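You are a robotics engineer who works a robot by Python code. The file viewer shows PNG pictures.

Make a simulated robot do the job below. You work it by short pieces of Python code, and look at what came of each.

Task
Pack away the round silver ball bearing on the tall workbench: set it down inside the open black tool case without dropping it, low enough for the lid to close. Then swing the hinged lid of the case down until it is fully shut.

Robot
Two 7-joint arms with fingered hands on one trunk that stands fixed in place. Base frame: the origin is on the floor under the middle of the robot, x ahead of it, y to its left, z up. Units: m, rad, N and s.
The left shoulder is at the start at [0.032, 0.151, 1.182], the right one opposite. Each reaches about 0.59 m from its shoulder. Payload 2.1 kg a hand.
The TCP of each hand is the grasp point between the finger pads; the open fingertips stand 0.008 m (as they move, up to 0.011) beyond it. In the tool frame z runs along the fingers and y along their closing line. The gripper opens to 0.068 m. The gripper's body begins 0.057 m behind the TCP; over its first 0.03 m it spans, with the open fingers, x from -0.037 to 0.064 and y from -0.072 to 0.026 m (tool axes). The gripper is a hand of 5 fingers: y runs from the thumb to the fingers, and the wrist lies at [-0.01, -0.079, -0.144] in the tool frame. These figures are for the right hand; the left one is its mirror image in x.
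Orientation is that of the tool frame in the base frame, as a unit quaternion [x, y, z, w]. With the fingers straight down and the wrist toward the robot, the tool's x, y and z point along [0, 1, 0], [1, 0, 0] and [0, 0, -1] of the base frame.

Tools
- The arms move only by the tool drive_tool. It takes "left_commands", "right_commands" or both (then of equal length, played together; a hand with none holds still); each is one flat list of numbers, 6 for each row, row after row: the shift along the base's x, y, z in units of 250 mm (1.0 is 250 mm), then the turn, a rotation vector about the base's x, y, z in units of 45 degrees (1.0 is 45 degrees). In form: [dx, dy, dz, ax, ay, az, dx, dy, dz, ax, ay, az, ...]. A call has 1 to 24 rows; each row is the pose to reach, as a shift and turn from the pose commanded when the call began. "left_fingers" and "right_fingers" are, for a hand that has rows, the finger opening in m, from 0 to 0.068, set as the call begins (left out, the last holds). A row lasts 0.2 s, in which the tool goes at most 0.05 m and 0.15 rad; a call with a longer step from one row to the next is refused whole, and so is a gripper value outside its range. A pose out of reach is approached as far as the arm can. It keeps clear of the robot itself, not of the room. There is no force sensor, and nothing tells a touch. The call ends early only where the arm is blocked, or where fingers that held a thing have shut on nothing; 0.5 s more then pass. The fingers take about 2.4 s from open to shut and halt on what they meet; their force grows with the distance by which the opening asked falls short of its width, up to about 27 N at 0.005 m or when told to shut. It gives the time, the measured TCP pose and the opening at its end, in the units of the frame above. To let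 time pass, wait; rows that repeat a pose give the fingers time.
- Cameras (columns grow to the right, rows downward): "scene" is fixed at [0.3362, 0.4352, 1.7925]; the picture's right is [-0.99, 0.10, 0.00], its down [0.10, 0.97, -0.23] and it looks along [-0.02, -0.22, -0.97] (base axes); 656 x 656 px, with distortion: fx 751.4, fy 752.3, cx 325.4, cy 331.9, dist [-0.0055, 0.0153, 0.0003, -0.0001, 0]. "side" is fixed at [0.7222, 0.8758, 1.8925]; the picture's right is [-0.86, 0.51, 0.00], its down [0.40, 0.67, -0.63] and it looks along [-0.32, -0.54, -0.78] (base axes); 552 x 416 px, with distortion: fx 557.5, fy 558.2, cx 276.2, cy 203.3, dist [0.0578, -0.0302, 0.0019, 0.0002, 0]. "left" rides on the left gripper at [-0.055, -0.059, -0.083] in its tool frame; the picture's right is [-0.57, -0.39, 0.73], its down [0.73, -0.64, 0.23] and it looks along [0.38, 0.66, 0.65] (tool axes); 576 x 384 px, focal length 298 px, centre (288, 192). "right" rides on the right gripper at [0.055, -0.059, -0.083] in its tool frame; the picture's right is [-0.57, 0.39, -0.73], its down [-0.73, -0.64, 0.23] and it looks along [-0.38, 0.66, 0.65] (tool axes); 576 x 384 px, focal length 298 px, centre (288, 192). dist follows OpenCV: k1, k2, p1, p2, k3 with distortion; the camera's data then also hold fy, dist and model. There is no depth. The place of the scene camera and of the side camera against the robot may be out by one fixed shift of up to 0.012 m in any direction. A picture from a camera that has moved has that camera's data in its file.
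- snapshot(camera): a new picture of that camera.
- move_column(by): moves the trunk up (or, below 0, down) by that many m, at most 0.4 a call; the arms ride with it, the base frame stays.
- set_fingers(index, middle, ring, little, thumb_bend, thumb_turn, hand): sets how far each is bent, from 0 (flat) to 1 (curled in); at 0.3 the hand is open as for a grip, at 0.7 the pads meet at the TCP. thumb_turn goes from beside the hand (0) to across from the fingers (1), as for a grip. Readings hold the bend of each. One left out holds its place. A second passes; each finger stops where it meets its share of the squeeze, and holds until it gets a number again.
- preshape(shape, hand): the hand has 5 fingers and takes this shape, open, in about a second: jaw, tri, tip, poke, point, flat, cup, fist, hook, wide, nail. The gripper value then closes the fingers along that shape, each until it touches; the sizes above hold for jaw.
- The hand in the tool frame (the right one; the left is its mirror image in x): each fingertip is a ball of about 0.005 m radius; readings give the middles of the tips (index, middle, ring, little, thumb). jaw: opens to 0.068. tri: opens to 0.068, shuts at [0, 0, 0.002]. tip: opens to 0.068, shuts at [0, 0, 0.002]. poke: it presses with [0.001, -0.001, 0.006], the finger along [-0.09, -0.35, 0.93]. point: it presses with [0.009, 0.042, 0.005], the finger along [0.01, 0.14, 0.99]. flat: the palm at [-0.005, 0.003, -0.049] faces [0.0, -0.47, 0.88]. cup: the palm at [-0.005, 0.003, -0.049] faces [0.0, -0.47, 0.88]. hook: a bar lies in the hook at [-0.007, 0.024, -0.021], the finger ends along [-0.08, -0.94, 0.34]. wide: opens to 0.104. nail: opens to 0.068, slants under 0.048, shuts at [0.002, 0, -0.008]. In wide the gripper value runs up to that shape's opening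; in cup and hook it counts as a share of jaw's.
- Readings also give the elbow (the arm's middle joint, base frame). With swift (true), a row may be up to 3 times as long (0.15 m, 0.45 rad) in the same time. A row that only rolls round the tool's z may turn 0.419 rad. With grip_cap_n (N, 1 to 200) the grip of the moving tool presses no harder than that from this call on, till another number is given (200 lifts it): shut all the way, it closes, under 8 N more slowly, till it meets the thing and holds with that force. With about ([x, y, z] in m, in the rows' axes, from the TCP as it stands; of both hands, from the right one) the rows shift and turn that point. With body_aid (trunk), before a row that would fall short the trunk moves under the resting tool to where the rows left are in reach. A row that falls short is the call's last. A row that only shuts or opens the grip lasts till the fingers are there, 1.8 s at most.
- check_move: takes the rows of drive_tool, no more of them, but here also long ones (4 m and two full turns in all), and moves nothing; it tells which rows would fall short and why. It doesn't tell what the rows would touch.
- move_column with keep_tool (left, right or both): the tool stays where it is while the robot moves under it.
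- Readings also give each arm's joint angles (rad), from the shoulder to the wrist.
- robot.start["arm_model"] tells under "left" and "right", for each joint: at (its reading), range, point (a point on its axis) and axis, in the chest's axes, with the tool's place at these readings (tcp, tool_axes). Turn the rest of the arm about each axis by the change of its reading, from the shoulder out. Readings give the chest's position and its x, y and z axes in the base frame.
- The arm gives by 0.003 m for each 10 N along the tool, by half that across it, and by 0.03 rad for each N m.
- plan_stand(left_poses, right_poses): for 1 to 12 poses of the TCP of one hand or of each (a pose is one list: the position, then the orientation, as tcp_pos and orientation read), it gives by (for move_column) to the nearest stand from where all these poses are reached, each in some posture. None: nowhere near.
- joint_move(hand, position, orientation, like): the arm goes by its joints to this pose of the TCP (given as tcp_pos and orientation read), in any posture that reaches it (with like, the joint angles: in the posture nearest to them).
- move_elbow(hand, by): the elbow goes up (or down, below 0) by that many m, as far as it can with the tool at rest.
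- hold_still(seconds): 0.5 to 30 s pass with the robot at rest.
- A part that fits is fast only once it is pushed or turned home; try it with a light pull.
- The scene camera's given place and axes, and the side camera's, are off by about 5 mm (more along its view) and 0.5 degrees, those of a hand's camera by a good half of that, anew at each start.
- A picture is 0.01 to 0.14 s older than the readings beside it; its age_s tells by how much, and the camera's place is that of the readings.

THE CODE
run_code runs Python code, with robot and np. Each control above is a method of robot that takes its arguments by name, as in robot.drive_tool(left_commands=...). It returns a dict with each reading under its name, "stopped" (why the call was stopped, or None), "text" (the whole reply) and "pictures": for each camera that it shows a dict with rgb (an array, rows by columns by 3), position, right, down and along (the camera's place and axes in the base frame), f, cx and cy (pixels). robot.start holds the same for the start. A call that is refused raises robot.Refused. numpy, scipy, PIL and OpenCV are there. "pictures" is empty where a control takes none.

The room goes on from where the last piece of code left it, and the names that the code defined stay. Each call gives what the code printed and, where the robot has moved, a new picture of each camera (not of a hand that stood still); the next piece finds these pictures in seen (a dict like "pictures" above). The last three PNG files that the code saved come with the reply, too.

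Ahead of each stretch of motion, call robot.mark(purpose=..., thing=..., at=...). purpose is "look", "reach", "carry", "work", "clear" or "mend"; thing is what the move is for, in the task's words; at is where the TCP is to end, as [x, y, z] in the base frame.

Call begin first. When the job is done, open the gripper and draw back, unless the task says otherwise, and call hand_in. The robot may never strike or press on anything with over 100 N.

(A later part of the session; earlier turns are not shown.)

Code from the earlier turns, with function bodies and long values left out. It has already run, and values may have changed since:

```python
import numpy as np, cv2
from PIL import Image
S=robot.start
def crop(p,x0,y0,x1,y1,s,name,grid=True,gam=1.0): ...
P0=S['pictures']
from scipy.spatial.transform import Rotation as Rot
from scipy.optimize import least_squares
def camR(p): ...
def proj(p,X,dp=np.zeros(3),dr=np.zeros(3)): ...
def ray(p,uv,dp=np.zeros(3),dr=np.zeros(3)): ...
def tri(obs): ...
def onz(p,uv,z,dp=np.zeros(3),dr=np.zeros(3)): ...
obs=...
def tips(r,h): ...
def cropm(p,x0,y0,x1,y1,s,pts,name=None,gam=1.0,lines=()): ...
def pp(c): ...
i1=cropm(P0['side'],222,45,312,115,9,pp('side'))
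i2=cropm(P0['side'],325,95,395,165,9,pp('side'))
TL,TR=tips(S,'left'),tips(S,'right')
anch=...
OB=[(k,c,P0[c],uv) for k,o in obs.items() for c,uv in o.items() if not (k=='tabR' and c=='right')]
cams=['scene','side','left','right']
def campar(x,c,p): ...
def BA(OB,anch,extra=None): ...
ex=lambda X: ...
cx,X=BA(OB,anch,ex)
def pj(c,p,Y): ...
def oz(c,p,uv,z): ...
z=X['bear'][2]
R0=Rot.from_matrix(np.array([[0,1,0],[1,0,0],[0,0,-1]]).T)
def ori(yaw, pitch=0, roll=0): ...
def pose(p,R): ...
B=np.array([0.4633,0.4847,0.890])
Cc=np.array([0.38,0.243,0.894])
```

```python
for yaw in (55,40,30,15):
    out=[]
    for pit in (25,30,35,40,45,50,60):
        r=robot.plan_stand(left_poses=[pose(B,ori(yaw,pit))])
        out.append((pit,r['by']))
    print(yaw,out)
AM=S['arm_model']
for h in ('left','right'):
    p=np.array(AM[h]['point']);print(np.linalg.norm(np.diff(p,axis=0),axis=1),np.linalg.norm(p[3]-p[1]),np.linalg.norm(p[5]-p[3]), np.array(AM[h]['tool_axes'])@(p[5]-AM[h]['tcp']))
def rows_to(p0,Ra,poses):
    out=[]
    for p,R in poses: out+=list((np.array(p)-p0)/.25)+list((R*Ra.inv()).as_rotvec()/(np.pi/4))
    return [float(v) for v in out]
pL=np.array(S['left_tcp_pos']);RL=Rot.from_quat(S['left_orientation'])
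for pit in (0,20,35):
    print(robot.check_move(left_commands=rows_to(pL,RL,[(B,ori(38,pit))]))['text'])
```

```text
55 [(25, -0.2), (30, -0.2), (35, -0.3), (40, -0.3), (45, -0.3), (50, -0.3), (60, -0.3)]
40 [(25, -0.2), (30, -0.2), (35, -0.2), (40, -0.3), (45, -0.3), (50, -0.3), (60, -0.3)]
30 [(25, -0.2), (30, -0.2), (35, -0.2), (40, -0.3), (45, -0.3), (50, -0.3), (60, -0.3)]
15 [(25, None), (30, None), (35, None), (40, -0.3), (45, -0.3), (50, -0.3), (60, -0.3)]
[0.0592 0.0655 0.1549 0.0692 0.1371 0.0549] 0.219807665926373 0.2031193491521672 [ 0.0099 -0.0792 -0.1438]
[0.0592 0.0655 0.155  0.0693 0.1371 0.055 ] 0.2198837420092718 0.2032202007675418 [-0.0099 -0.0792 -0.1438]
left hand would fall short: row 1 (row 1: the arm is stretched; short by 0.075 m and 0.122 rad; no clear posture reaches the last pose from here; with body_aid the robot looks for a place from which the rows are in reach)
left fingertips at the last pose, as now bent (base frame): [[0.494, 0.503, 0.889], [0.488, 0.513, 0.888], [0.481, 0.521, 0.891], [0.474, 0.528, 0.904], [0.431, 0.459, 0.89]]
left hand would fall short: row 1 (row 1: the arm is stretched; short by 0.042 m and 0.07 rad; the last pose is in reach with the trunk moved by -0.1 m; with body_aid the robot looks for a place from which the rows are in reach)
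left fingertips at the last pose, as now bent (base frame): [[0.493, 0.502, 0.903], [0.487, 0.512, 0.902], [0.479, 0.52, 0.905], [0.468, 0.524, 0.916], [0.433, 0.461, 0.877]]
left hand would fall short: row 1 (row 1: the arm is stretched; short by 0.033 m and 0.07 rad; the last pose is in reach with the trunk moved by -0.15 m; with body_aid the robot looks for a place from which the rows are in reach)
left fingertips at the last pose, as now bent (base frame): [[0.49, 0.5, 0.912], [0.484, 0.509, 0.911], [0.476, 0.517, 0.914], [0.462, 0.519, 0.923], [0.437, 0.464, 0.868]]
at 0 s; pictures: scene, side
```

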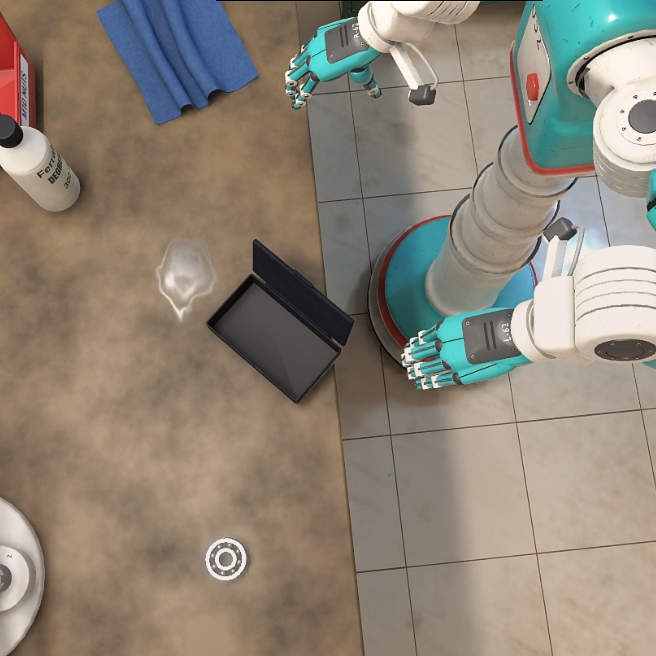

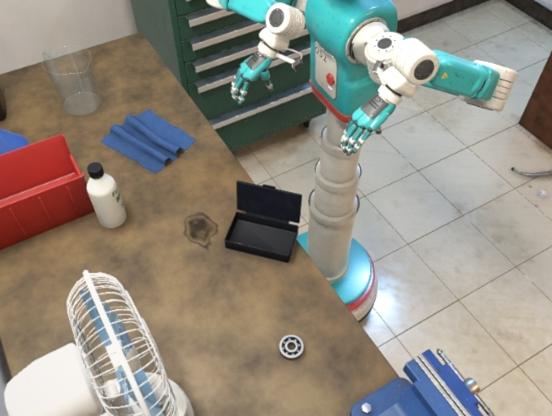

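```python
def chk(p,R):
    t=robot.check_move(left_commands=rows_to(pL,RL,[(p,R)]))['text']; return t.split('\n')[0][30:]
d38=np.array([np.cos(np.radians(38)),np.sin(np.radians(38)),0])
for pit in (5,8,11,14,16,18):
    print(pit,chk(B,ori(42,pit)))
for back in (0.015,0.03,0.04,0.05,0.06,0.07):
    print(back,chk(B-back*d38,ori(44,0)), robot.plan_stand(left_poses=[pose(B-back*d38,ori(44,0))])['by'])
for z in (0.5,0.6,0.7,0.8,0.9,1.0,1.1):
    out=[]
    for x in (0.48,0.5,0.52,0.54,0.56,0.6,0.65):
        out.append(robot.plan_stand(left_poses=[pose([x,0.141,z],ori(0,0))])['by'])
    print(z,out)
```

```text
5 w 1 (row 1: the arm is stretched; short by 0.064 m and 0.122 rad; no clear posture reaches the last pose from here; with body_aid the robot looks for a place from which the rows are in reach)
8 w 1 (row 1: the arm is stretched; short by 0.058 m and 0.105 rad; no clear posture reaches the last pose from here; with body_aid the robot looks for a place from which the rows are in reach)
11 w 1 (row 1: the arm is stretched; short by 0.053 m and 0.105 rad; the last pose is in reach with the trunk moved by -0.2 m; with body_aid the robot looks for a place from which the rows are in reach)
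14 w 1 (row 1: the arm is stretched; short by 0.049 m and 0.087 rad; the last pose is in reach with the trunk moved by -0.15 m; with body_aid the robot looks for a place from which the rows are in reach)
16 w 1 (row 1: the arm is stretched; short by 0.045 m and 0.087 rad; the last pose is in reach with the trunk moved by -0.15 m; with body_aid the robot looks for a place from which the rows are in reach)
18 w 1 (row 1: the arm is stretched; short by 0.044 m and 0.087 rad; the last pose is in reach with the trunk moved by -0.1 m; with body_aid the robot looks for a place from which the rows are in reach)
0.015 w 1 (row 1: the arm is stretched; short by 0.057 m and 0.105 rad; no clear posture reaches the last pose from here; with body_aid the robot looks for a place from which the rows are in reach) None
0.03 w 1 (row 1: the arm is stretched; short by 0.039 m and 0.07 rad; the last pose is in reach with the trunk moved by -0.15 m; with body_aid the robot looks for a place from which the rows are in reach) None
0.04 w 1 (row 1: the arm is stretched; short by 0.031 m and 0.052 rad; the last pose is in reach with the trunk moved by -0.1 m; with body_aid the robot looks for a place from which the rows are in reach) None
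0.05 w 1 (row 1: the arm is stretched; short by 0.018 m and 0.035 rad; the last pose is in reach with the trunk moved by -0.05 m; with body_aid the robot looks for a place from which the rows are in reach) -0.2
0.06 w 1 (row 1: the arm is stretched; short by 0.008 m and 0.017 rad; the last pose is in reach with the trunk moved by -0.15 m; with body_aid the robot looks for a place from which the rows are in reach) -0.2
0.07  -0.2
0.5 [-0.4, -0.4, -0.4, -0.4, None, None, None]
0.6 [-0.4, -0.4, -0.4, -0.4, -0.4, None, None]
0.7 [-0.3, -0.4, -0.4, -0.4, -0.4, None, None]
0.8 [-0.3, -0.3, -0.3, -0.3, None, None, None]
0.9 [-0.2, -0.2, -0.2, None, None, None, None]
1.0 [-0.1, -0.1, None, None, None, None, None]
1.1 [0.0, 0.0, None, None, None, None, None]
at 0 s; pictures: scene, side
```

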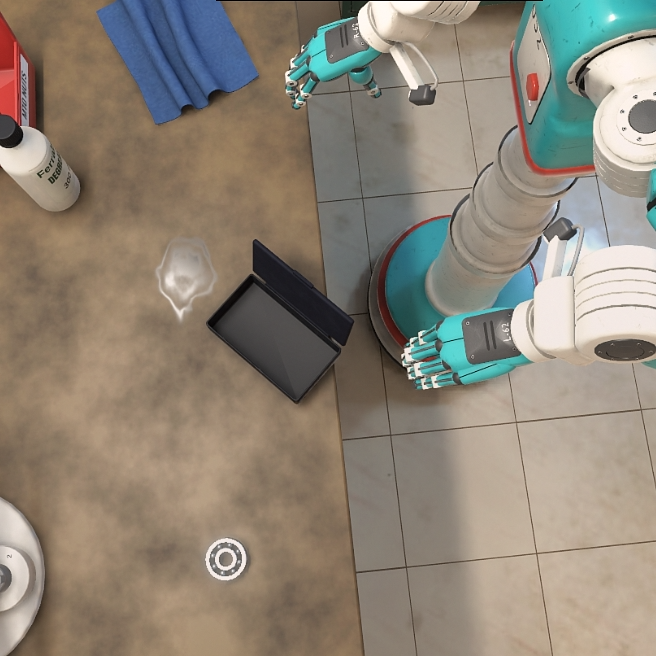

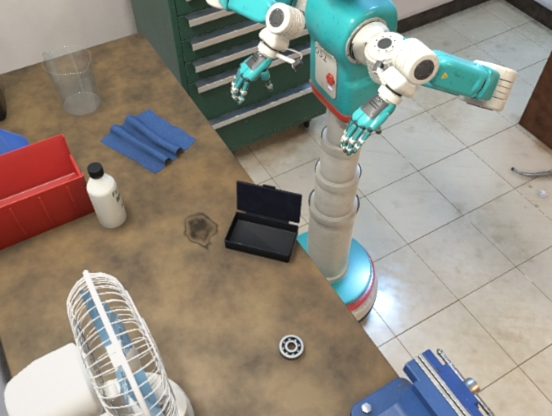

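```python
robot.mark(purpose='reach',thing='round silver ball bearing',at=[0.462,0.483,0.891])
r=robot.move_column(by=-0.2)
print(r['text'])
```

```text
t: 3.1
left_tcp_pos: [0.2245, 0.3216, 0.9849]
left_orientation: [0.707, 0.707, -0.001, -0.001]
left_opening: 0.0677
left_shape: jaw
left_bend: [0.3, 0.3, 0.3, 0.3, 0.3, 0.97]
left_fingertips: [[-0.0039, 0.0383, 0.0018], [0.0066, 0.0394, 0.0029], [0.0187, 0.0386, 0.0002], [0.0285, 0.0368, -0.0123], [-0.0009, -0.0391, 0.0008]]
left_joint angles: [1.353, 2.161, -0.614, 2.128, 2.009, -1.335, 0.173]
left_elbow: [-0.0383, 0.3398, 1.0389]
right_tcp_pos: [0.2949, 0.0514, 0.9217]
right_orientation: [0.707, 0.707, -0.003, 0.0]
right_opening: 0.0678
right_shape: jaw
right_bend: [0.3, 0.3, 0.3, 0.3, 0.3, 0.97]
right_fingertips: [[0.004, 0.0374, 0.0017], [-0.0077, 0.0392, 0.0032], [-0.0185, 0.0389, -0.0003], [-0.0282, 0.0369, -0.0114], [-0.0002, -0.0387, 0.0022]]
right_joint angles: [2.066, 0.148, -1.435, 2.046, -1.803, 1.784, -1.29]
right_elbow: [0.2626, -0.1588, 1.0573]
trunk travel left (down, up): [-0.221, 0.682]
chest position: [0.0382, 0.0023, 0.9832]
chest axes: [[0.9877, -0.0003, -0.1564], [0.0, 1.0, -0.002], [0.1564, 0.002, 0.9877]]
at 3 s; pictures: scene, right, left, side
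```

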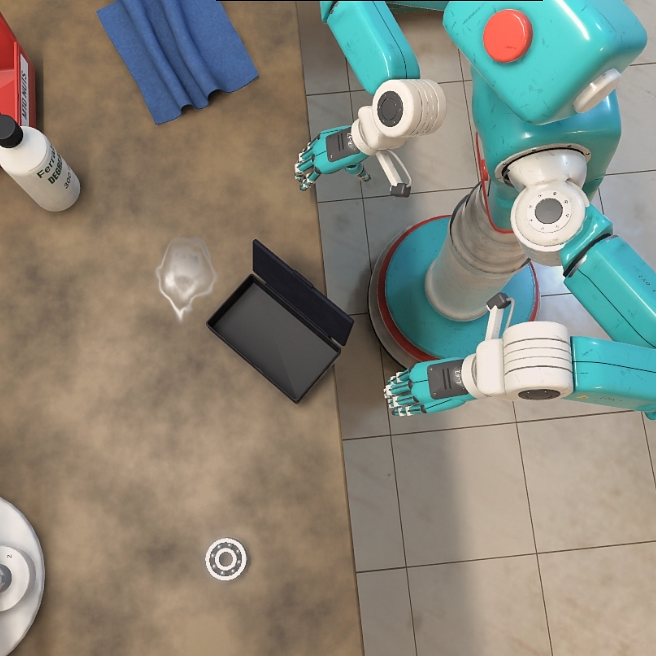

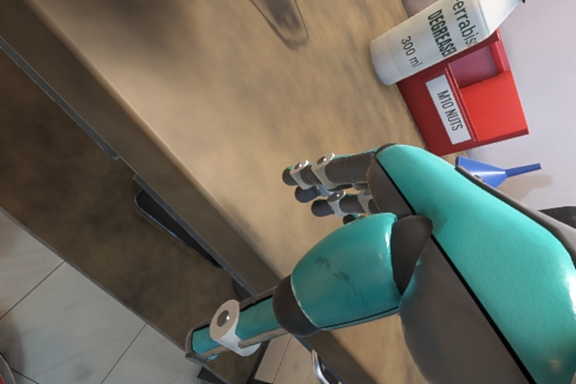

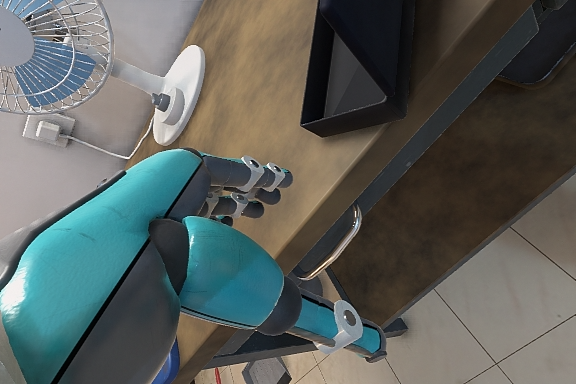

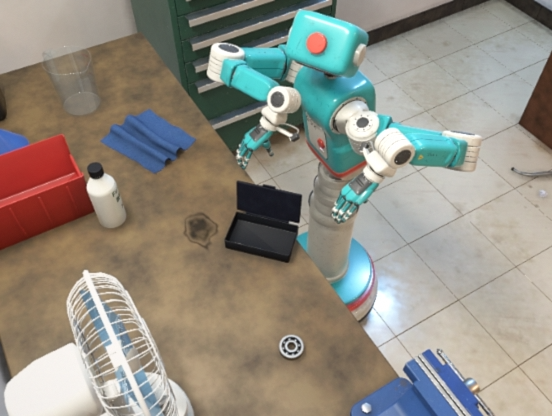

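```python
P1=dict(seen); r1=r; cur=r
def shoulder(r,h='left'): return np.array(r['chest position'])+np.array(AM[h]['point'][1])@np.array(r['chest axes'])
sh=shoulder(r);print(sh)
W=np.array([0.0099,-0.0792,-0.1438])
pL=np.array(r['left_tcp_pos']);RL=Rot.from_quat(r['left_orientation'])
# tips at about 46 mm opening
T46=np.array([[-0.004,0.028,0.004],[0.007,0.028,0.0055],[0.018,0.026,0.0025],[0.028,0.02,-0.008],[-0.0005,-0.028,0.003]])
for pit in (4,6,8):
  for roll in (15,20,25,30,35):
    best=min(((np.linalg.norm(B+ori(y,pit,-roll).apply(W-np.array([0.004,0,0.004]))-[0,0,0.003]-sh),y) for y in range(-20,90)))
    R=ori(best[1],pit,-roll)
    p=B-[0,0,0.003]-R.apply([0.004,0,0.004])
    print(pit,roll,np.round(best,4),(R.apply(T46)[:,2]*1000).round(1),R.apply([1,0,0]).round(2),chk(p,R)[:90])
crop(P1['left'],290,0,430,150,7,'a.png',gam=0.55)
cropm(P1['scene'],285,120,425,210,8,pj('scene',P1['scene'],tips(r,'right')),'b.png')
cropm(P1['side'],225,125,375,235,8,pj('side',P1['side'],np.vstack([tips(r,'right'),tips(r,'left')])),'c.png')
print({k:pj('left',P1['left'],X[k]) for k in ('rimFL','rimBL','rimFR')})
```

```text
[0.0547 0.1507 0.9807]
4 15 [ 0.4307 66.    ] [-0.9 -5.2 -5.2  1.9 -4.7] [-0.88  0.41 -0.26] w 1 (row 1: the arm is stretched; short by 0.007 m and 0.017 rad; no clear posture reaches
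4 20 [ 0.4246 72.    ] [-0.4 -5.6 -6.7 -0.7 -4.6] [-0.89  0.31 -0.34] 
4 25 [ 0.4178 77.    ] [ 0.  -6.  -8.  -3.2 -4.5] [-0.88  0.23 -0.42] 
4 30 [ 0.4105 81.    ] [ 0.5 -6.3 -9.3 -5.7 -4.3] [-0.85  0.17 -0.5 ] 
4 35 [ 0.4031 85.    ] [  1.   -6.5 -10.5  -8.1  -4.1] [-0.81  0.11 -0.57] 
6 15 [ 0.4262 64.    ] [ 0.1 -4.2 -4.3  2.6 -5.7] [-0.86  0.45 -0.26] 
6 20 [ 0.4205 70.    ] [ 0.5 -4.6 -5.7  0.  -5.6] [-0.87  0.35 -0.34] 
6 25 [ 0.4141 76.    ] [ 1.  -5.  -7.1 -2.5 -5.4] [-0.87  0.26 -0.42] 
6 30 [ 0.4072 80.    ] [ 1.5 -5.3 -8.4 -4.9 -5.3] [-0.84  0.2  -0.5 ] 
6 35 [ 0.4003 84.    ] [ 1.9 -5.5 -9.6 -7.4 -5.1] [-0.81  0.15 -0.57] 
8 15 [ 0.4218 63.    ] [ 1.1 -3.2 -3.4  3.3 -6.6] [-0.84  0.47 -0.26] 
8 20 [ 0.4165 69.    ] [ 1.5 -3.6 -4.8  0.7 -6.5] [-0.86  0.38 -0.34] 
8 25 [ 0.4104 74.    ] [ 2.  -4.  -6.2 -1.8 -6.4] [-0.85  0.31 -0.42] 
8 30 [ 0.404 79.   ] [ 2.4 -4.3 -7.4 -4.2 -6.2] [-0.84  0.23 -0.5 ] 
8 35 [ 0.3975 83.    ] [ 2.9 -4.5 -8.6 -6.6 -6. ] [-0.8   0.18 -0.57] 
{'rimFL': array([[299.0989, 125.0031]]), 'rimBL': array([[386.5594,  98.7823]]), 'rimFR': array([[320.5285, -15.6666]])}
at 3 s; pictures: scene, side, a.png, b.png, c.png
```

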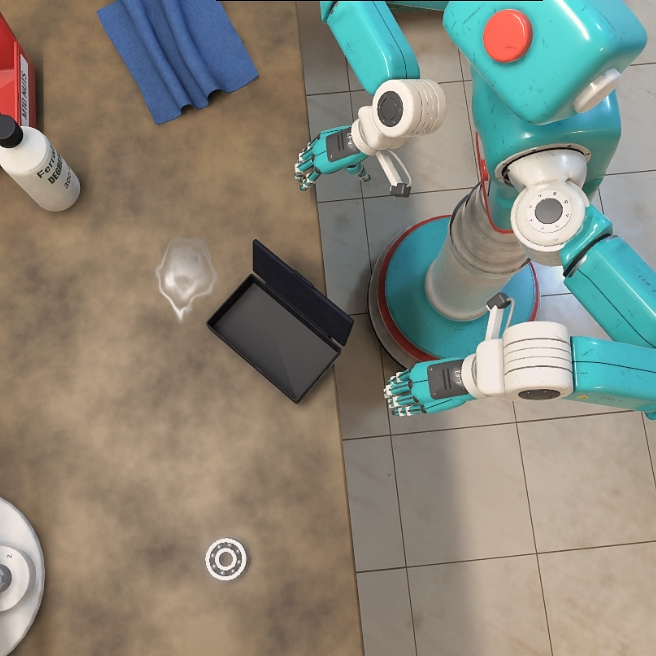

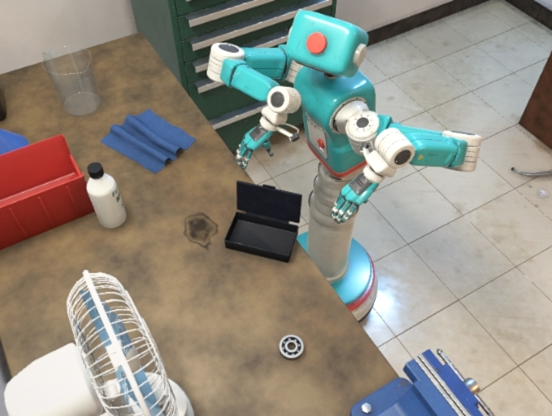

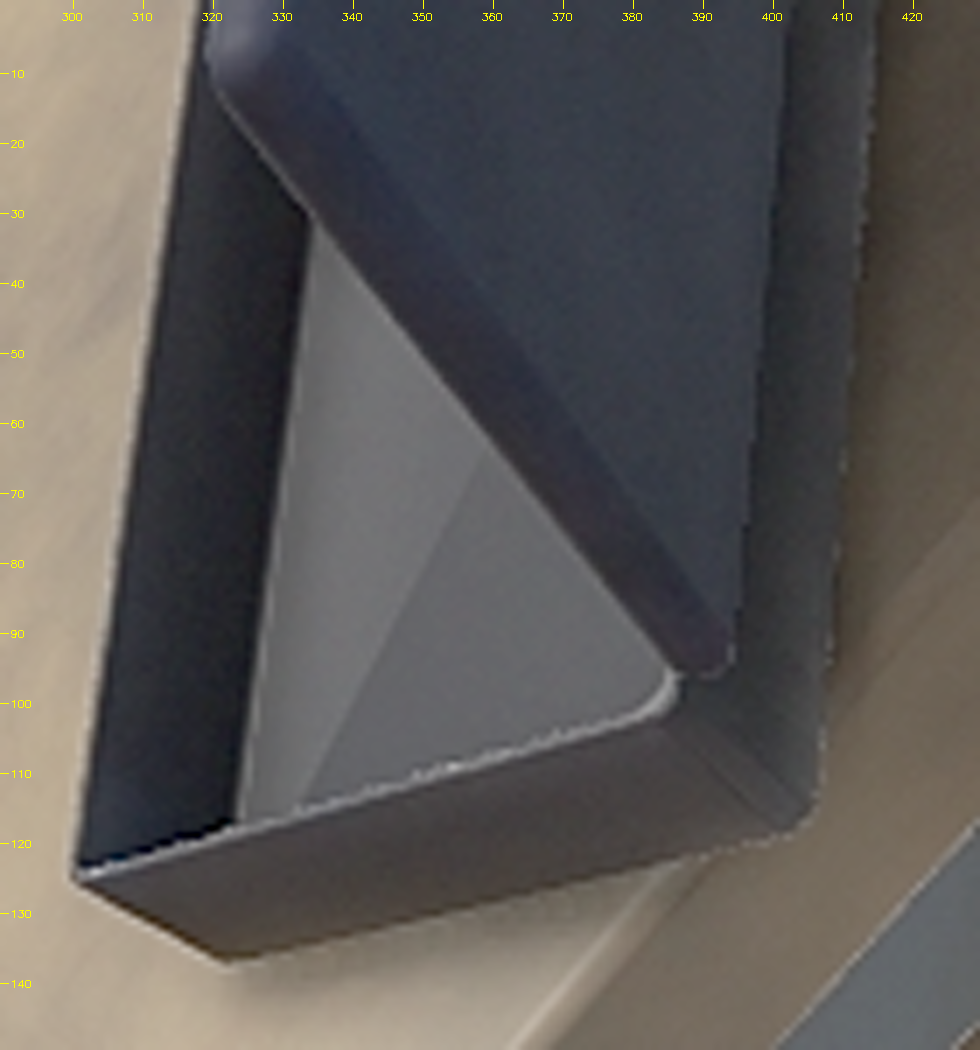

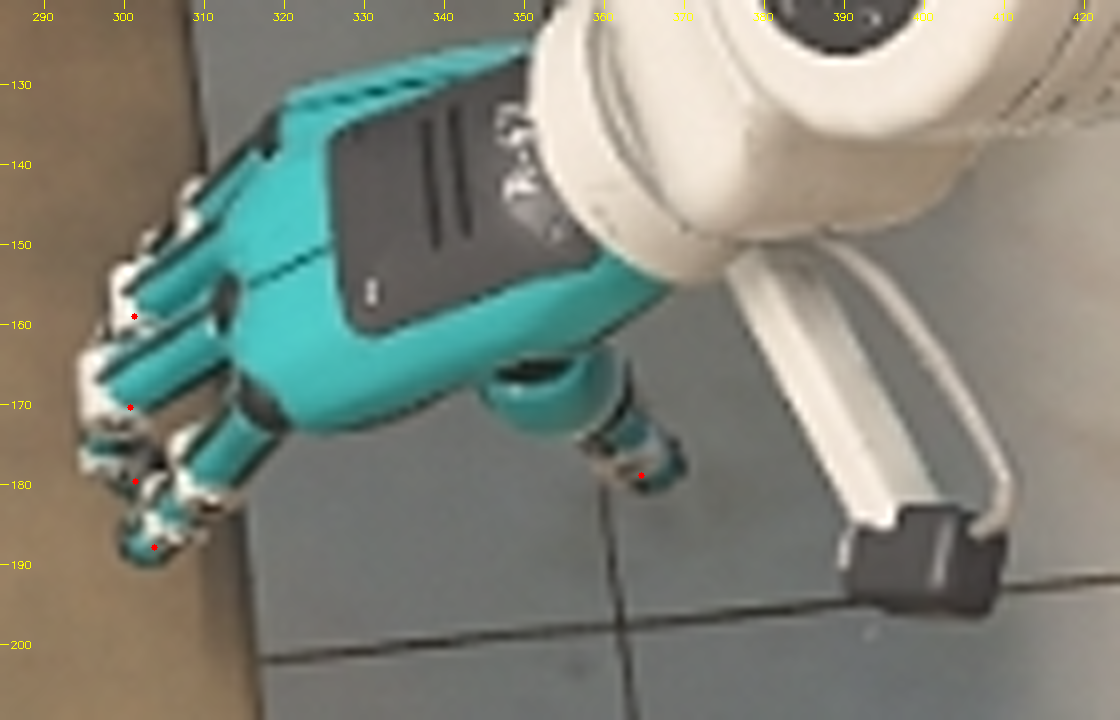

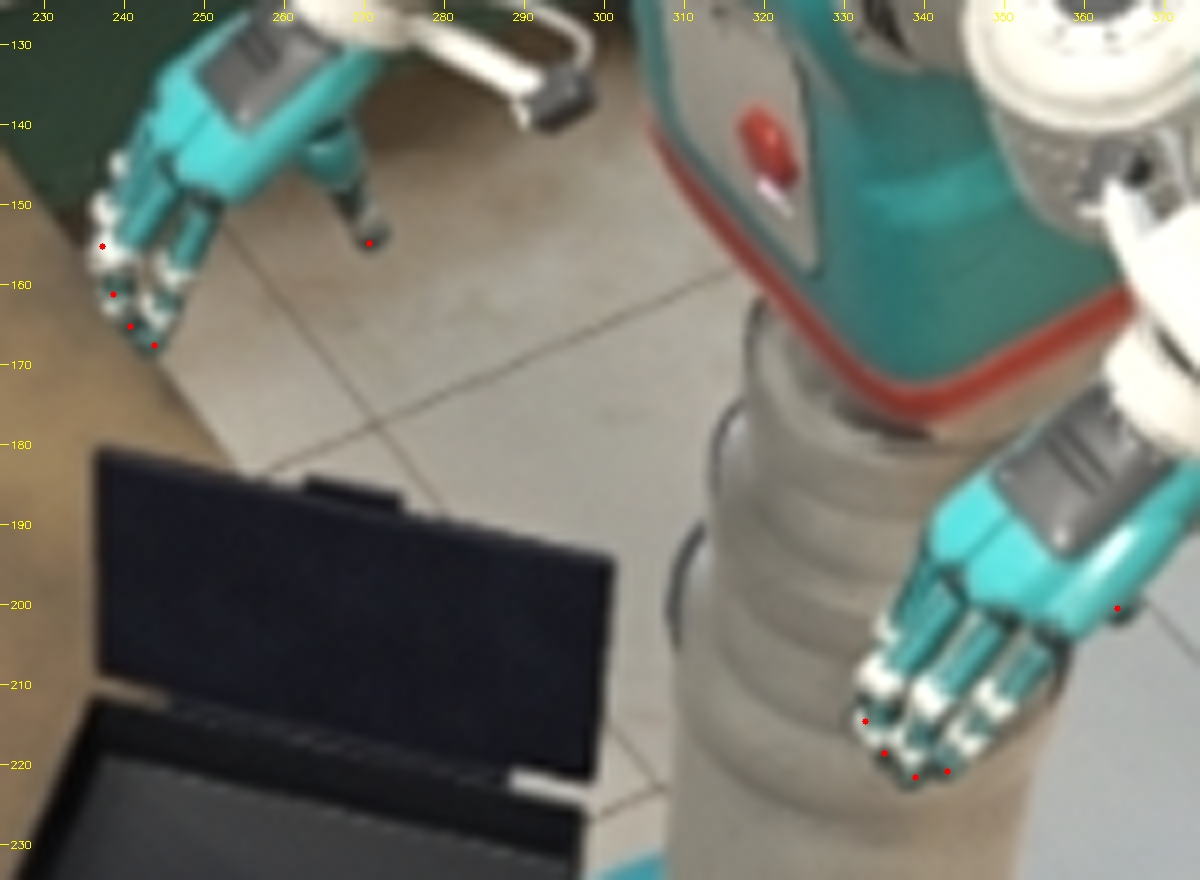

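```python
from scipy.interpolate import PchipInterpolator
cmd=[pL.copy(),RL]
def path(way,n,ease=0.6,tk=None):
    # way: rows of x,y,z,yaw,pitch,roll
    way=np.array(way,float)
    if tk is None:
        d=[max(np.linalg.norm(b[:3]-a[:3])/.05,(ori(*b[3:])*ori(*a[3:]).inv()).magnitude()/.15) for a,b in zip(way[:-1],way[1:])]
        tk=np.r_[0,np.cumsum(d)]
    tk=np.array(tk,float)/tk[-1]
    f=PchipInterpolator(tk,way); s=np.arange(1,n+1)/n; s=s-ease*np.sin(2*np.pi*s)/(2*np.pi)
    return [(w[:3],ori(*w[3:])) for w in f(np.clip(s,0,1))]
def steps(ps):
    q=[tuple(cmd)]+ps
    return max(np.linalg.norm(b[0]-a[0]) for a,b in zip(q[:-1],q[1:])),max((b[1]*a[1].inv()).magnitude() for a,b in zip(q[:-1],q[1:]))
def check(ps):
    t=robot.check_move(left_commands=rows_to(cmd[0],cmd[1],ps))['text'];print(steps(ps),t);return 'fall short' not in t
def go(ps,**k):
    global cur
    r=robot.drive_tool(left_commands=rows_to(cmd[0],cmd[1],ps),**k);cur=r
    print(r['text']);print('stopped',r['stopped'])
    print('err',np.array(r['left_tcp_pos'])-ps[-1][0],(Rot.from_quat(r['left_orientation'])*ps[-1][1].inv()).as_rotvec())
    if r['stopped']: cmd[:]=[np.array(r['left_tcp_pos']),Rot.from_quat(r['left_orientation'])]
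    else: cmd[:]=[np.array(ps[-1][0]),ps[-1][1]]
    return r
G=(70,6,-23)
def xh(yaw): return np.array([-np.sin(np.radians(yaw)),np.cos(np.radians(yaw)),0])
def yh(yaw): return np.array([np.cos(np.radians(yaw)),np.sin(np.radians(yaw)),0])
pg=np.array([0.4633,0.4847,0.893])-0.004*xh(70)
ph=pg-0.012*d38+[0,0,0.04]
print(pg,np.linalg.norm(pg+ori(*G).apply(W)-sh),np.linalg.norm(ph+ori(*G).apply(W)-sh))
ps=path([[*pL,0,0,0],[0.36,0.41,0.975,45,4,-15],[*ph,*G]],15)
if check(ps): r=go(ps)
```

```text
[0.4671 0.4833 0.893 ] 0.4184467582553834 0.41155746669237325
(np.float64(0.029621865356961805), 0.13496801714474443) every row is in reach
left fingertips at the last pose, as now bent (base frame): [[0.473, 0.509, 0.937], [0.465, 0.513, 0.932], [0.454, 0.517, 0.93], [0.44, 0.52, 0.938], [0.443, 0.438, 0.928]]
t: 6.6
left_tcp_pos: [0.4602, 0.4762, 0.9328]
left_orientation: [0.178, 0.962, 0.016, 0.205]
left_opening: 0.0677
left_shape: jaw
left_bend: [0.3, 0.3, 0.3, 0.3, 0.3, 0.97]
left_fingertips: [[-0.0039, 0.0383, 0.0018], [0.0066, 0.0394, 0.0029], [0.0187, 0.0386, 0.0002], [0.0285, 0.0368, -0.0123], [-0.0009, -0.0391, 0.0008]]
left_joint angles: [-0.742, 2.236, 0.464, 0.777, 1.778, -0.763, 1.175]
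left_elbow: [0.1779, 0.3148, 1.0555]
right_tcp_pos: [0.2952, 0.0514, 0.9212]
right_orientation: [0.707, 0.707, -0.003, 0.0]
right_opening: 0.0678
right_shape: jaw
right_bend: [0.3, 0.3, 0.3, 0.3, 0.3, 0.97]
right_fingertips: [[0.004, 0.0374, 0.0017], [-0.0077, 0.0392, 0.0032], [-0.0185, 0.0389, -0.0003], [-0.0282, 0.0369, -0.0114], [-0.0002, -0.0387, 0.0022]]
right_joint angles: [2.07, 0.148, -1.429, 2.051, -1.798, 1.789, -1.285]
right_elbow: [0.261, -0.1589, 1.0579]
left joints allow a turn about the tool's z of: [0.698, -0.175]
trunk travel left (down, up): [-0.221, 0.682]
chest position: [0.0394, 0.0027, 0.9814]
chest axes: [[0.9873, -0.0004, -0.159], [0.0, 1.0, -0.0022], [0.159, 0.0021, 0.9873]]
stopped None
err [ 0.0026  0.0003 -0.0002] [-0.0008 -0.0001  0.0043]
at 7 s; pictures: scene, left, side
```

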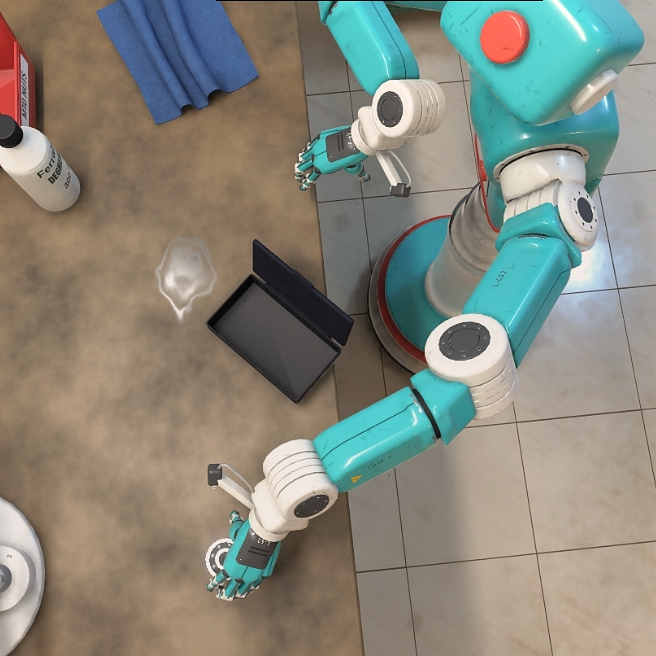

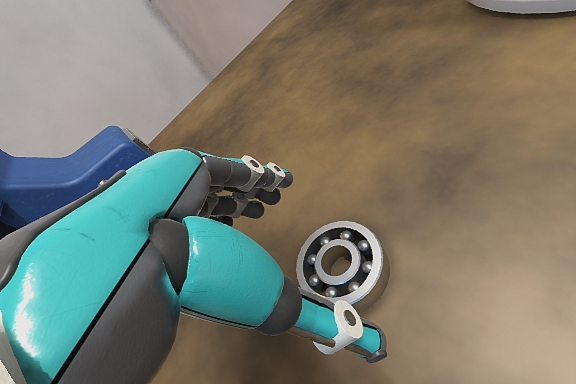

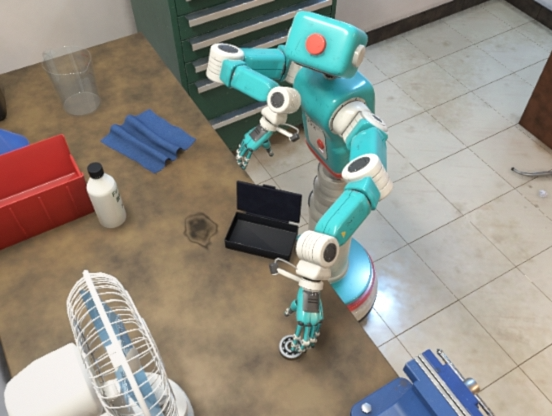

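```python
P2=dict(seen); r2=r
def circ(c,rad,z=None,n=60):
    a=np.linspace(0,2*np.pi,n); return np.c_[c[0]+rad*np.cos(a),c[1]+rad*np.sin(a),np.full(n,c[2] if z is None else z)]
b=X['bear']
cropm(P2['left'],285,210,405,325,8,pj('left',P2['left'],b),'a.png',lines=[pj('left',P2['left'],circ(b,.023)),pj('left',P2['left'],circ(b,.023,.88))],gam=.7)
cropm(P2['scene'],195,500,295,610,8,pj('scene',P2['scene'],tips(r,'left')),'b.png')
cropm(P2['side'],270,290,335,365,12,pj('side',P2['side'],tips(r,'left')),'c.png')
print(pj('left',P2['left'],b))
```

```text
[[335.8977 263.0565]]
at 7 s; pictures: a.png, b.png, c.png
```

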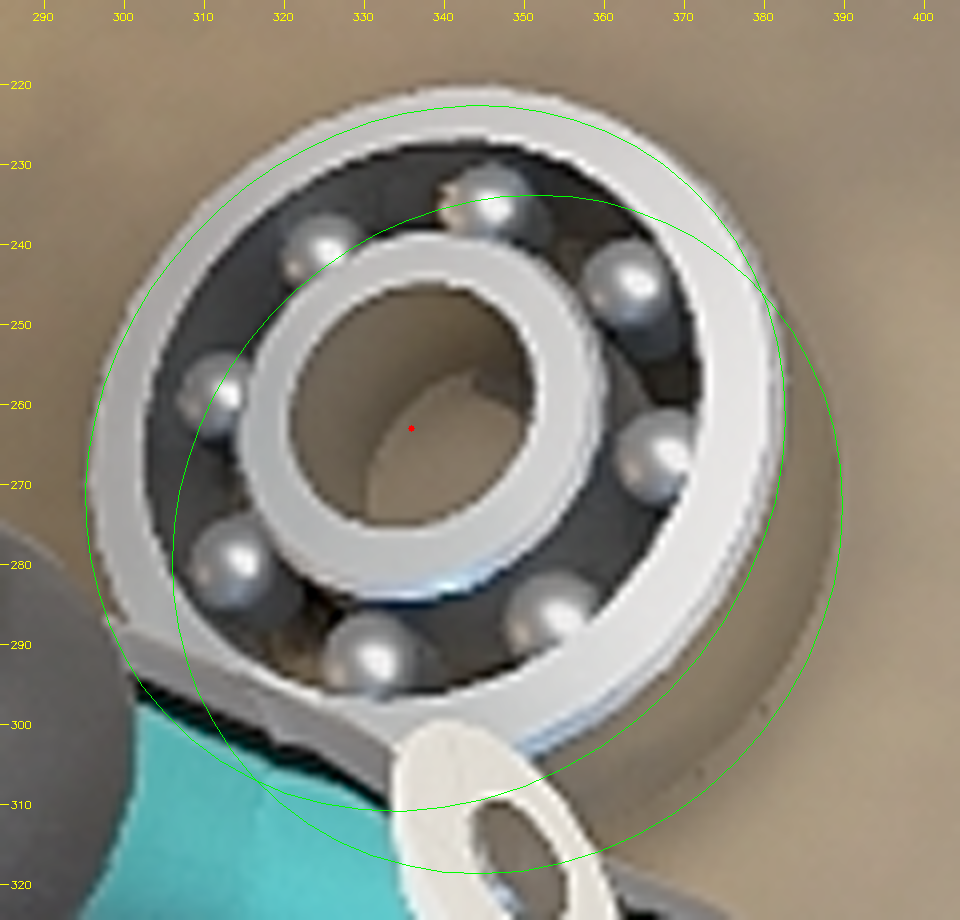

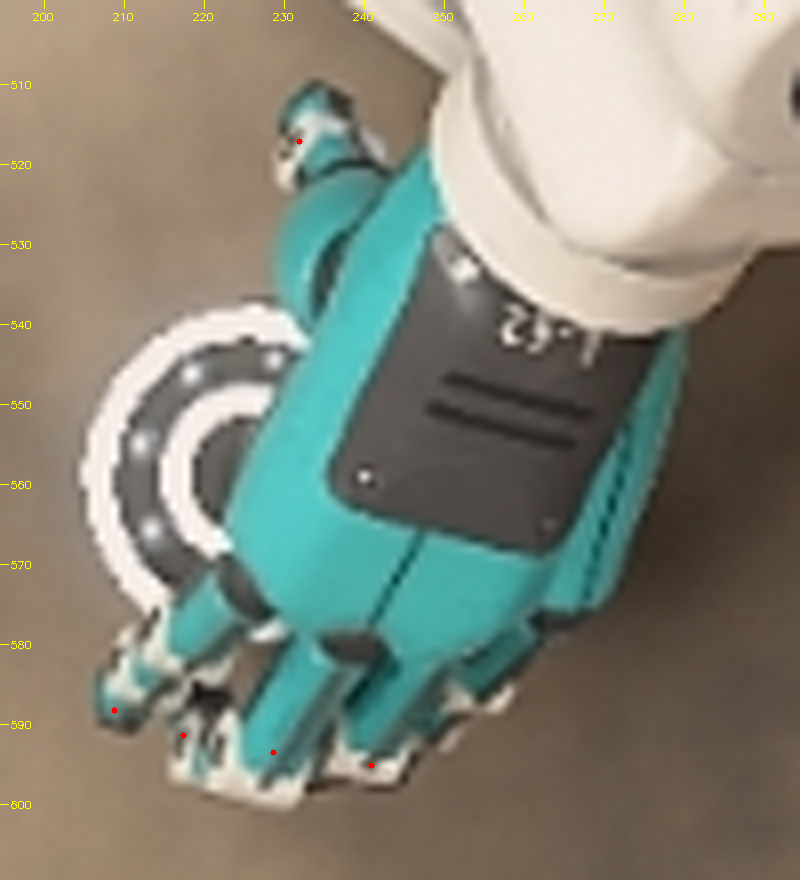

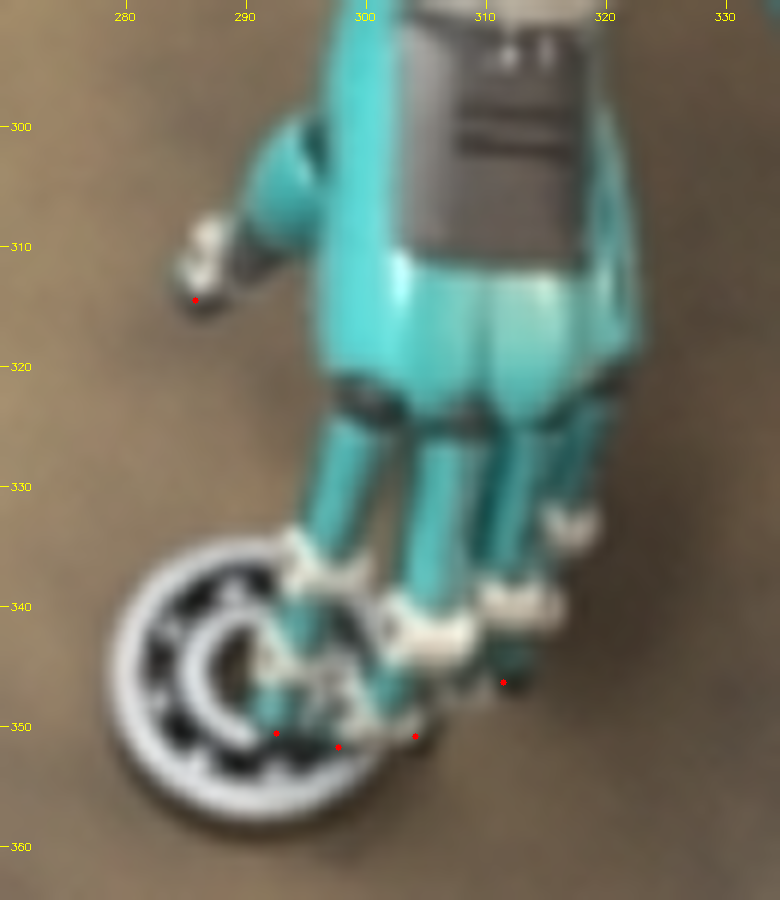

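```python
OB+=[('bear','left',P2['left'],(335.8,259.6)),('rimFL','left',P1['left'],(300.8,124.5)),('rimBL','left',P1['left'],(384.8,99.7)),('lidL','left',P1['left'],(323.5,5))]
OB+=[('botFL','left',P1['left'],(322,137)),('botFL','left',P0['left'],(418,187.7)),('botFL','side',P0['side'],(287.8,261.8))]
T2=tips(r2,'left');T1=tips(r1,'right')
anch+=[('scene',P2['scene'],T2[0],(209,587.7)),('side',P2['side'],T2[0],(292.3,349.7)),('side',P2['side'],T2[4],(286,313.8)),('side',P2['side'],T2[3],(311.8,345.3)),('scene',P1['scene'],T1[0],(302.8,187.5)),('side',P1['side'],T1[4],(270.7,154.2))]
ex2=lambda X:ex(X)+list((X['botFL']-X['rimFL'])[:2]/.001)
cx,X=BA(OB,anch,ex2)
b=X['bear']
print('dia',np.linalg.norm(oz('scene',P0['scene'],(205.2,558.8),b[2])-oz('scene',P0['scene'],(245.7,558.8),b[2])))
cropm(P2['left'],285,210,405,325,8,pj('left',P2['left'],b),'a.png',lines=[pj('left',P2['left'],circ(b,.0228)),pj('left',P2['left'],circ(b,.0228,b[2]-.0135)),pj('left',P2['left'],circ(b,.0082,b[2]-.0135))],gam=.7)
```

```text
cost 12.788102342891515 79
[[-0.0014  0.0014  0.0044 -0.0063 -0.0022  0.002 ]
 [-0.001  -0.0012  0.0028  0.0036 -0.0002 -0.0023]
 [-0.0009  0.0018 -0.0025 -0.0006 -0.0014  0.0016]
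 [-0.0004  0.002   0.0019 -0.0017  0.0008 -0.0003]] [ 0.0038 -0.0017 -0.0026]
bear [0.4639 0.4857 0.8922] [0.0006 0.0006 0.0016]
botFL [0.3661 0.3155 0.8793] [0.001  0.0007 0.0017]
floorBR [0.4061 0.1593 0.8856] [0.0011 0.002  0.0047]
floorFR [0.4644 0.2126 0.8811] [0.0023 0.0011 0.0033]
lidL [0.2955 0.2473 0.9923] [0.0007 0.0006 0.0012]
lidR [0.3937 0.1444 0.9927] [0.0008 0.0009 0.0014]
rimBL [0.3082 0.2597 0.9078] [0.0008 0.0006 0.0015]
rimBR [0.4063 0.1564 0.9079] [0.0011 0.0012 0.0017]
rimFL [0.3666 0.3155 0.9077] [0.0008 0.0006 0.0014]
rimFR [0.4643 0.2117 0.908 ] [0.0009 0.0009 0.0014]
stain [0.4999 0.1973 0.881 ] [0.0013 0.0009 0.0023]
tabL [0.3347 0.2053 0.9998] [0.0008 0.0009 0.0019]
tabR [0.3532 0.1861 0.9995] [0.0009 0.0018 0.004 ]
dia 0.0462454083038468
at 7 s; pictures: a.png
```

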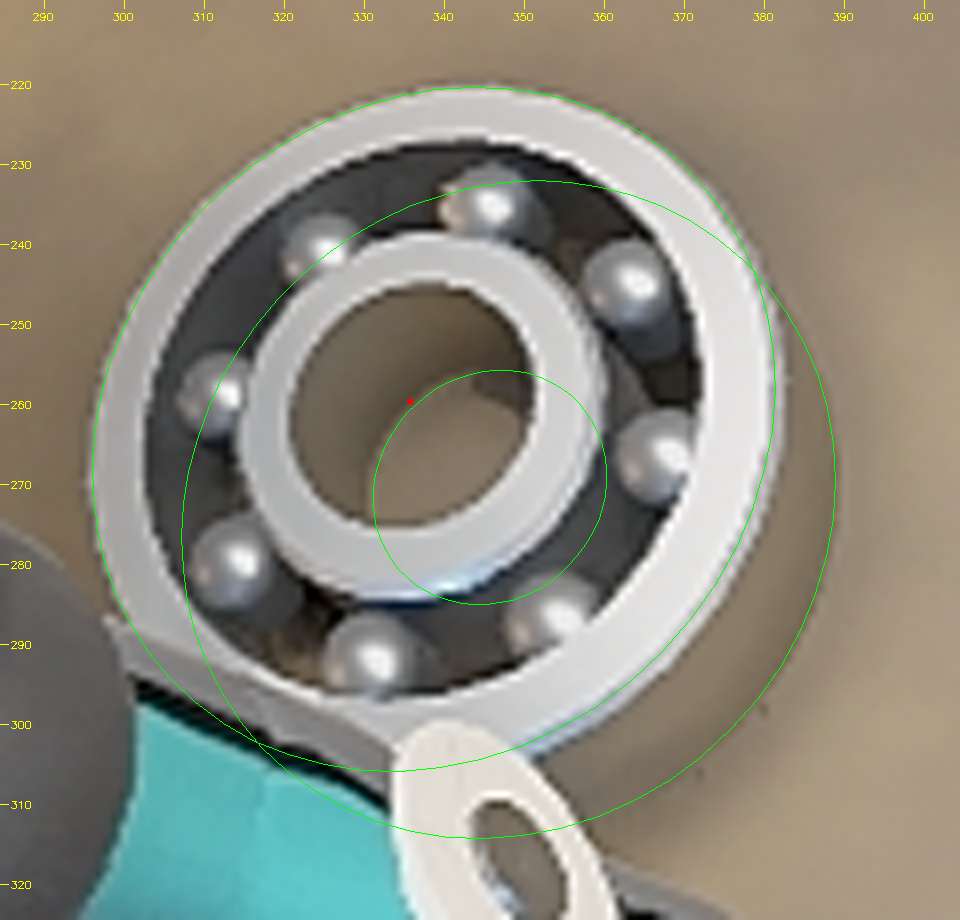

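```python
C0=np.mean([X[k] for k in('rimBL','rimBR','rimFL','rimFR')],0);zr=C0[2];C0[2]=0
U=X['rimBR']+X['rimFR']-X['rimBL']-X['rimFL'];U[2]=0;U/=np.linalg.norm(U);N=np.array([-U[1],U[0],0])
def cw(u,n,z): return C0+u*U+n*N+np.array([0,0,z])
def cf(p): p=np.array(p);return np.stack([(p-C0)@U,(p-C0)@N,p[...,2]],-1)
for k in X: print(k,cf(X[k]))
def onplane(c,p,uv,nrm,off):
    o,d=ray(p,uv,*campar(cx,c,p)); t=(off-(o-C0)@nrm)/(d@nrm); return cf(o+t*d)
print('front floor',[onplane('left',P1['left'],uv,N,0.038) for uv in((333.5,31),(323,117))],[onplane('left',P0['left'],uv,N,0.038) for uv in((423.3,92),(417.7,180))],[onplane('right',P0['right'],uv,N,0.038) for uv in((0,13),(92.5,49))])
print('back floor',[onplane('side',P0['side'],uv,N,-0.038) for uv in((237.3,218.5),(295.5,232.3))])
print('lid side',[onplane('left',P1['left'],uv,U,-0.0715) for uv in((386,96),(392,96),(319.5,11),(328,7),(352,54),(362,51))])
pg=np.array([b[0],b[1],0.892])-0.004*xh(70)-[0.001,0,0]
PL=(-58,6,-23)
pp_=cw(-0.008,-0.004,0.895)-0.004*xh(PL[0])
print(pg,pp_)
wayC=[[*pg,*G],[*(pg-0.012*d38+[0,0,0.03]),68,6,-23],[0.425,0.39,0.965,20,6,-23],[0.402,0.29,0.962,-35,6,-23],[*(pp_+[0,0,0.045]),*PL]]
psC=path(wayC,22,ease=0.4)
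print([round(np.linalg.norm(p+R.apply(W)-sh),3) for p,R in psC])
check([(pg,ori(*G))]+psC+[(pp_,ori(*PL))])
```

```text
bear [-0.1283  0.228   0.8922]
botFL [-0.0718  0.04    0.8793]
floorBR [ 0.0692 -0.0382  0.8856]
floorFR [0.0705 0.0408 0.8811]
lidL [-0.0708 -0.0581  0.9923]
lidR [ 0.0715 -0.0575  0.9927]
rimBL [-0.0711 -0.0404  0.9078]
rimBR [ 0.0715 -0.0401  0.9079]
rimFL [-0.0715  0.0404  0.9077]
rimFR [0.0711 0.0401 0.908 ]
stain [0.106  0.0561 0.881 ]
tabL [-0.0133 -0.0586  0.9998]
tabR [ 0.0134 -0.0582  0.9995]
front floor [array([0.0355, 0.038 , 0.8849]), array([-0.0543,  0.038 ,  0.8835])] [array([0.0667, 0.038 , 0.8872]), array([-0.063 ,  0.038 ,  0.8859])] [array([-0.0009,  0.038 ,  0.8854]), array([0.0696, 0.038 , 0.8846])]
back floor [array([ 0.0697, -0.038 ,  0.8858]), array([-0.067 , -0.038 ,  0.8847])]
lid side [array([-0.0715, -0.0433,  0.9123]), array([-0.0715, -0.0464,  0.9103]), array([-0.0715, -0.0552,  0.9913]), array([-0.0715, -0.0596,  0.9907]), array([-0.0715, -0.0498,  0.959 ]), array([-0.0715, -0.0553,  0.9579])]
[0.4667 0.4844 0.892 ] [0.3746 0.2368 0.895 ]
[np.float64(0.413), np.float64(0.408), np.float64(0.403), np.float64(0.398), np.float64(0.393), np.float64(0.39), np.float64(0.388), np.float64(0.388), np.float64(0.389), np.float64(0.39), np.float64(0.392), np.float64(0.396), np.float64(0.399), np.float64(0.403), np.float64(0.406), np.float64(0.407), np.float64(0.408), np.float64(0.406), np.float64(0.402), np.float64(0.398), np.float64(0.394), np.float64(0.39)]
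(np.float64(0.04500000000000004), 0.1535270124902154) every row is in reach
left fingertips at the last pose, as now bent (base frame): [[0.389, 0.201, 0.899], [0.399, 0.205, 0.894], [0.408, 0.211, 0.892], [0.419, 0.221, 0.9], [0.352, 0.268, 0.89]]
at 7 s; pictures: scene, side
```

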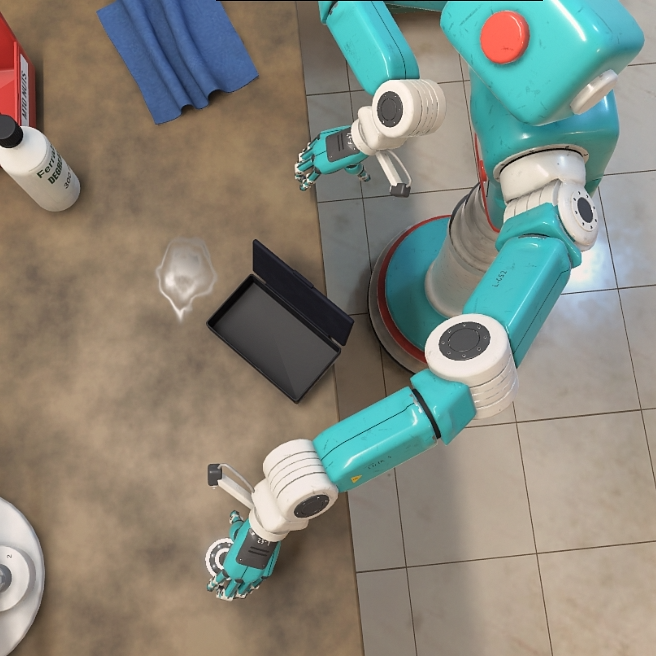

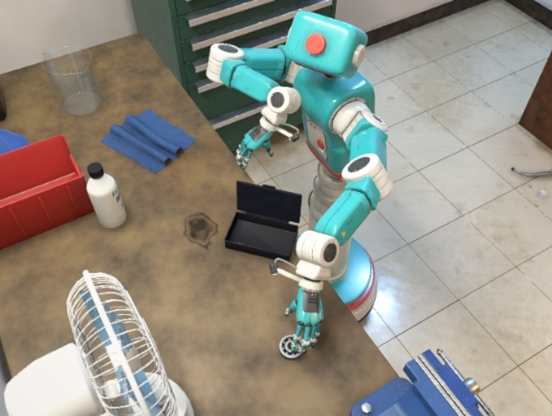

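```python
robot.mark(purpose='reach',thing='round silver ball bearing',at=[float(v) for v in pg])
ps=path([[*cmd[0],*G],[*(pg-0.003*d38+[0,0,0.018]),*G],[*pg,*G]],6)
if check(ps): r=go(ps)
T=tips(r,'left');print(T);print(np.c_[(T-b)@xh(70),(T-b)@yh(70)])
```

```text
(np.float64(0.010703074983910675), 0.0) every row is in reach
left fingertips at the last pose, as now bent (base frame): [[0.482, 0.517, 0.896], [0.474, 0.522, 0.891], [0.463, 0.526, 0.889], [0.449, 0.528, 0.897], [0.452, 0.447, 0.887]]
t: 8.3
left_tcp_pos: [0.47, 0.4847, 0.8916]
left_orientation: [0.178, 0.962, 0.018, 0.205]
left_opening: 0.0677
left_shape: jaw
left_bend: [0.3, 0.3, 0.3, 0.3, 0.3, 0.97]
left_fingertips: [[-0.0039, 0.0383, 0.0018], [0.0066, 0.0394, 0.0029], [0.0187, 0.0386, 0.0002], [0.0285, 0.0368, -0.0123], [-0.0009, -0.0391, 0.0008]]
left_joint angles: [-0.986, 2.262, 0.559, 0.6, 1.883, -0.67, 1.089]
left_elbow: [0.2027, 0.3106, 1.0228]
right_tcp_pos: [0.2958, 0.0498, 0.9203]
right_orientation: [0.707, 0.707, -0.003, 0.0]
right_opening: 0.0678
right_shape: jaw
right_bend: [0.3, 0.3, 0.3, 0.3, 0.3, 0.97]
right_fingertips: [[0.004, 0.0374, 0.0017], [-0.0077, 0.0392, 0.0032], [-0.0185, 0.0389, -0.0003], [-0.0282, 0.0369, -0.0114], [-0.0002, -0.0387, 0.0022]]
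right_joint angles: [2.07, 0.148, -1.429, 2.051, -1.798, 1.789, -1.285]
right_elbow: [0.261, -0.1589, 1.0579]
left joints allow a turn about the tool's z of: [0.524, -0.175]
trunk travel left (down, up): [-0.221, 0.682]
chest position: [0.0396, 0.0028, 0.9813]
chest axes: [[0.9873, -0.0004, -0.1592], [0.0, 1.0, -0.0022], [0.1592, 0.0022, 0.9873]]
stopped None
err [ 0.0033  0.0003 -0.0004] [ 0.0031 -0.0008  0.0051]
[[0.4869 0.5191 0.8956]
 [0.4787 0.5238 0.8906]
 [0.4671 0.5274 0.8883]
 [0.4531 0.5296 0.8958]
 [0.458  0.4478 0.887 ]]
[[-0.0102  0.0392]
 [-0.0009  0.0408]
 [ 0.0113  0.0402]
 [ 0.0251  0.0375]
 [-0.0074 -0.0377]]
at 8 s; pictures: scene, left, side
```

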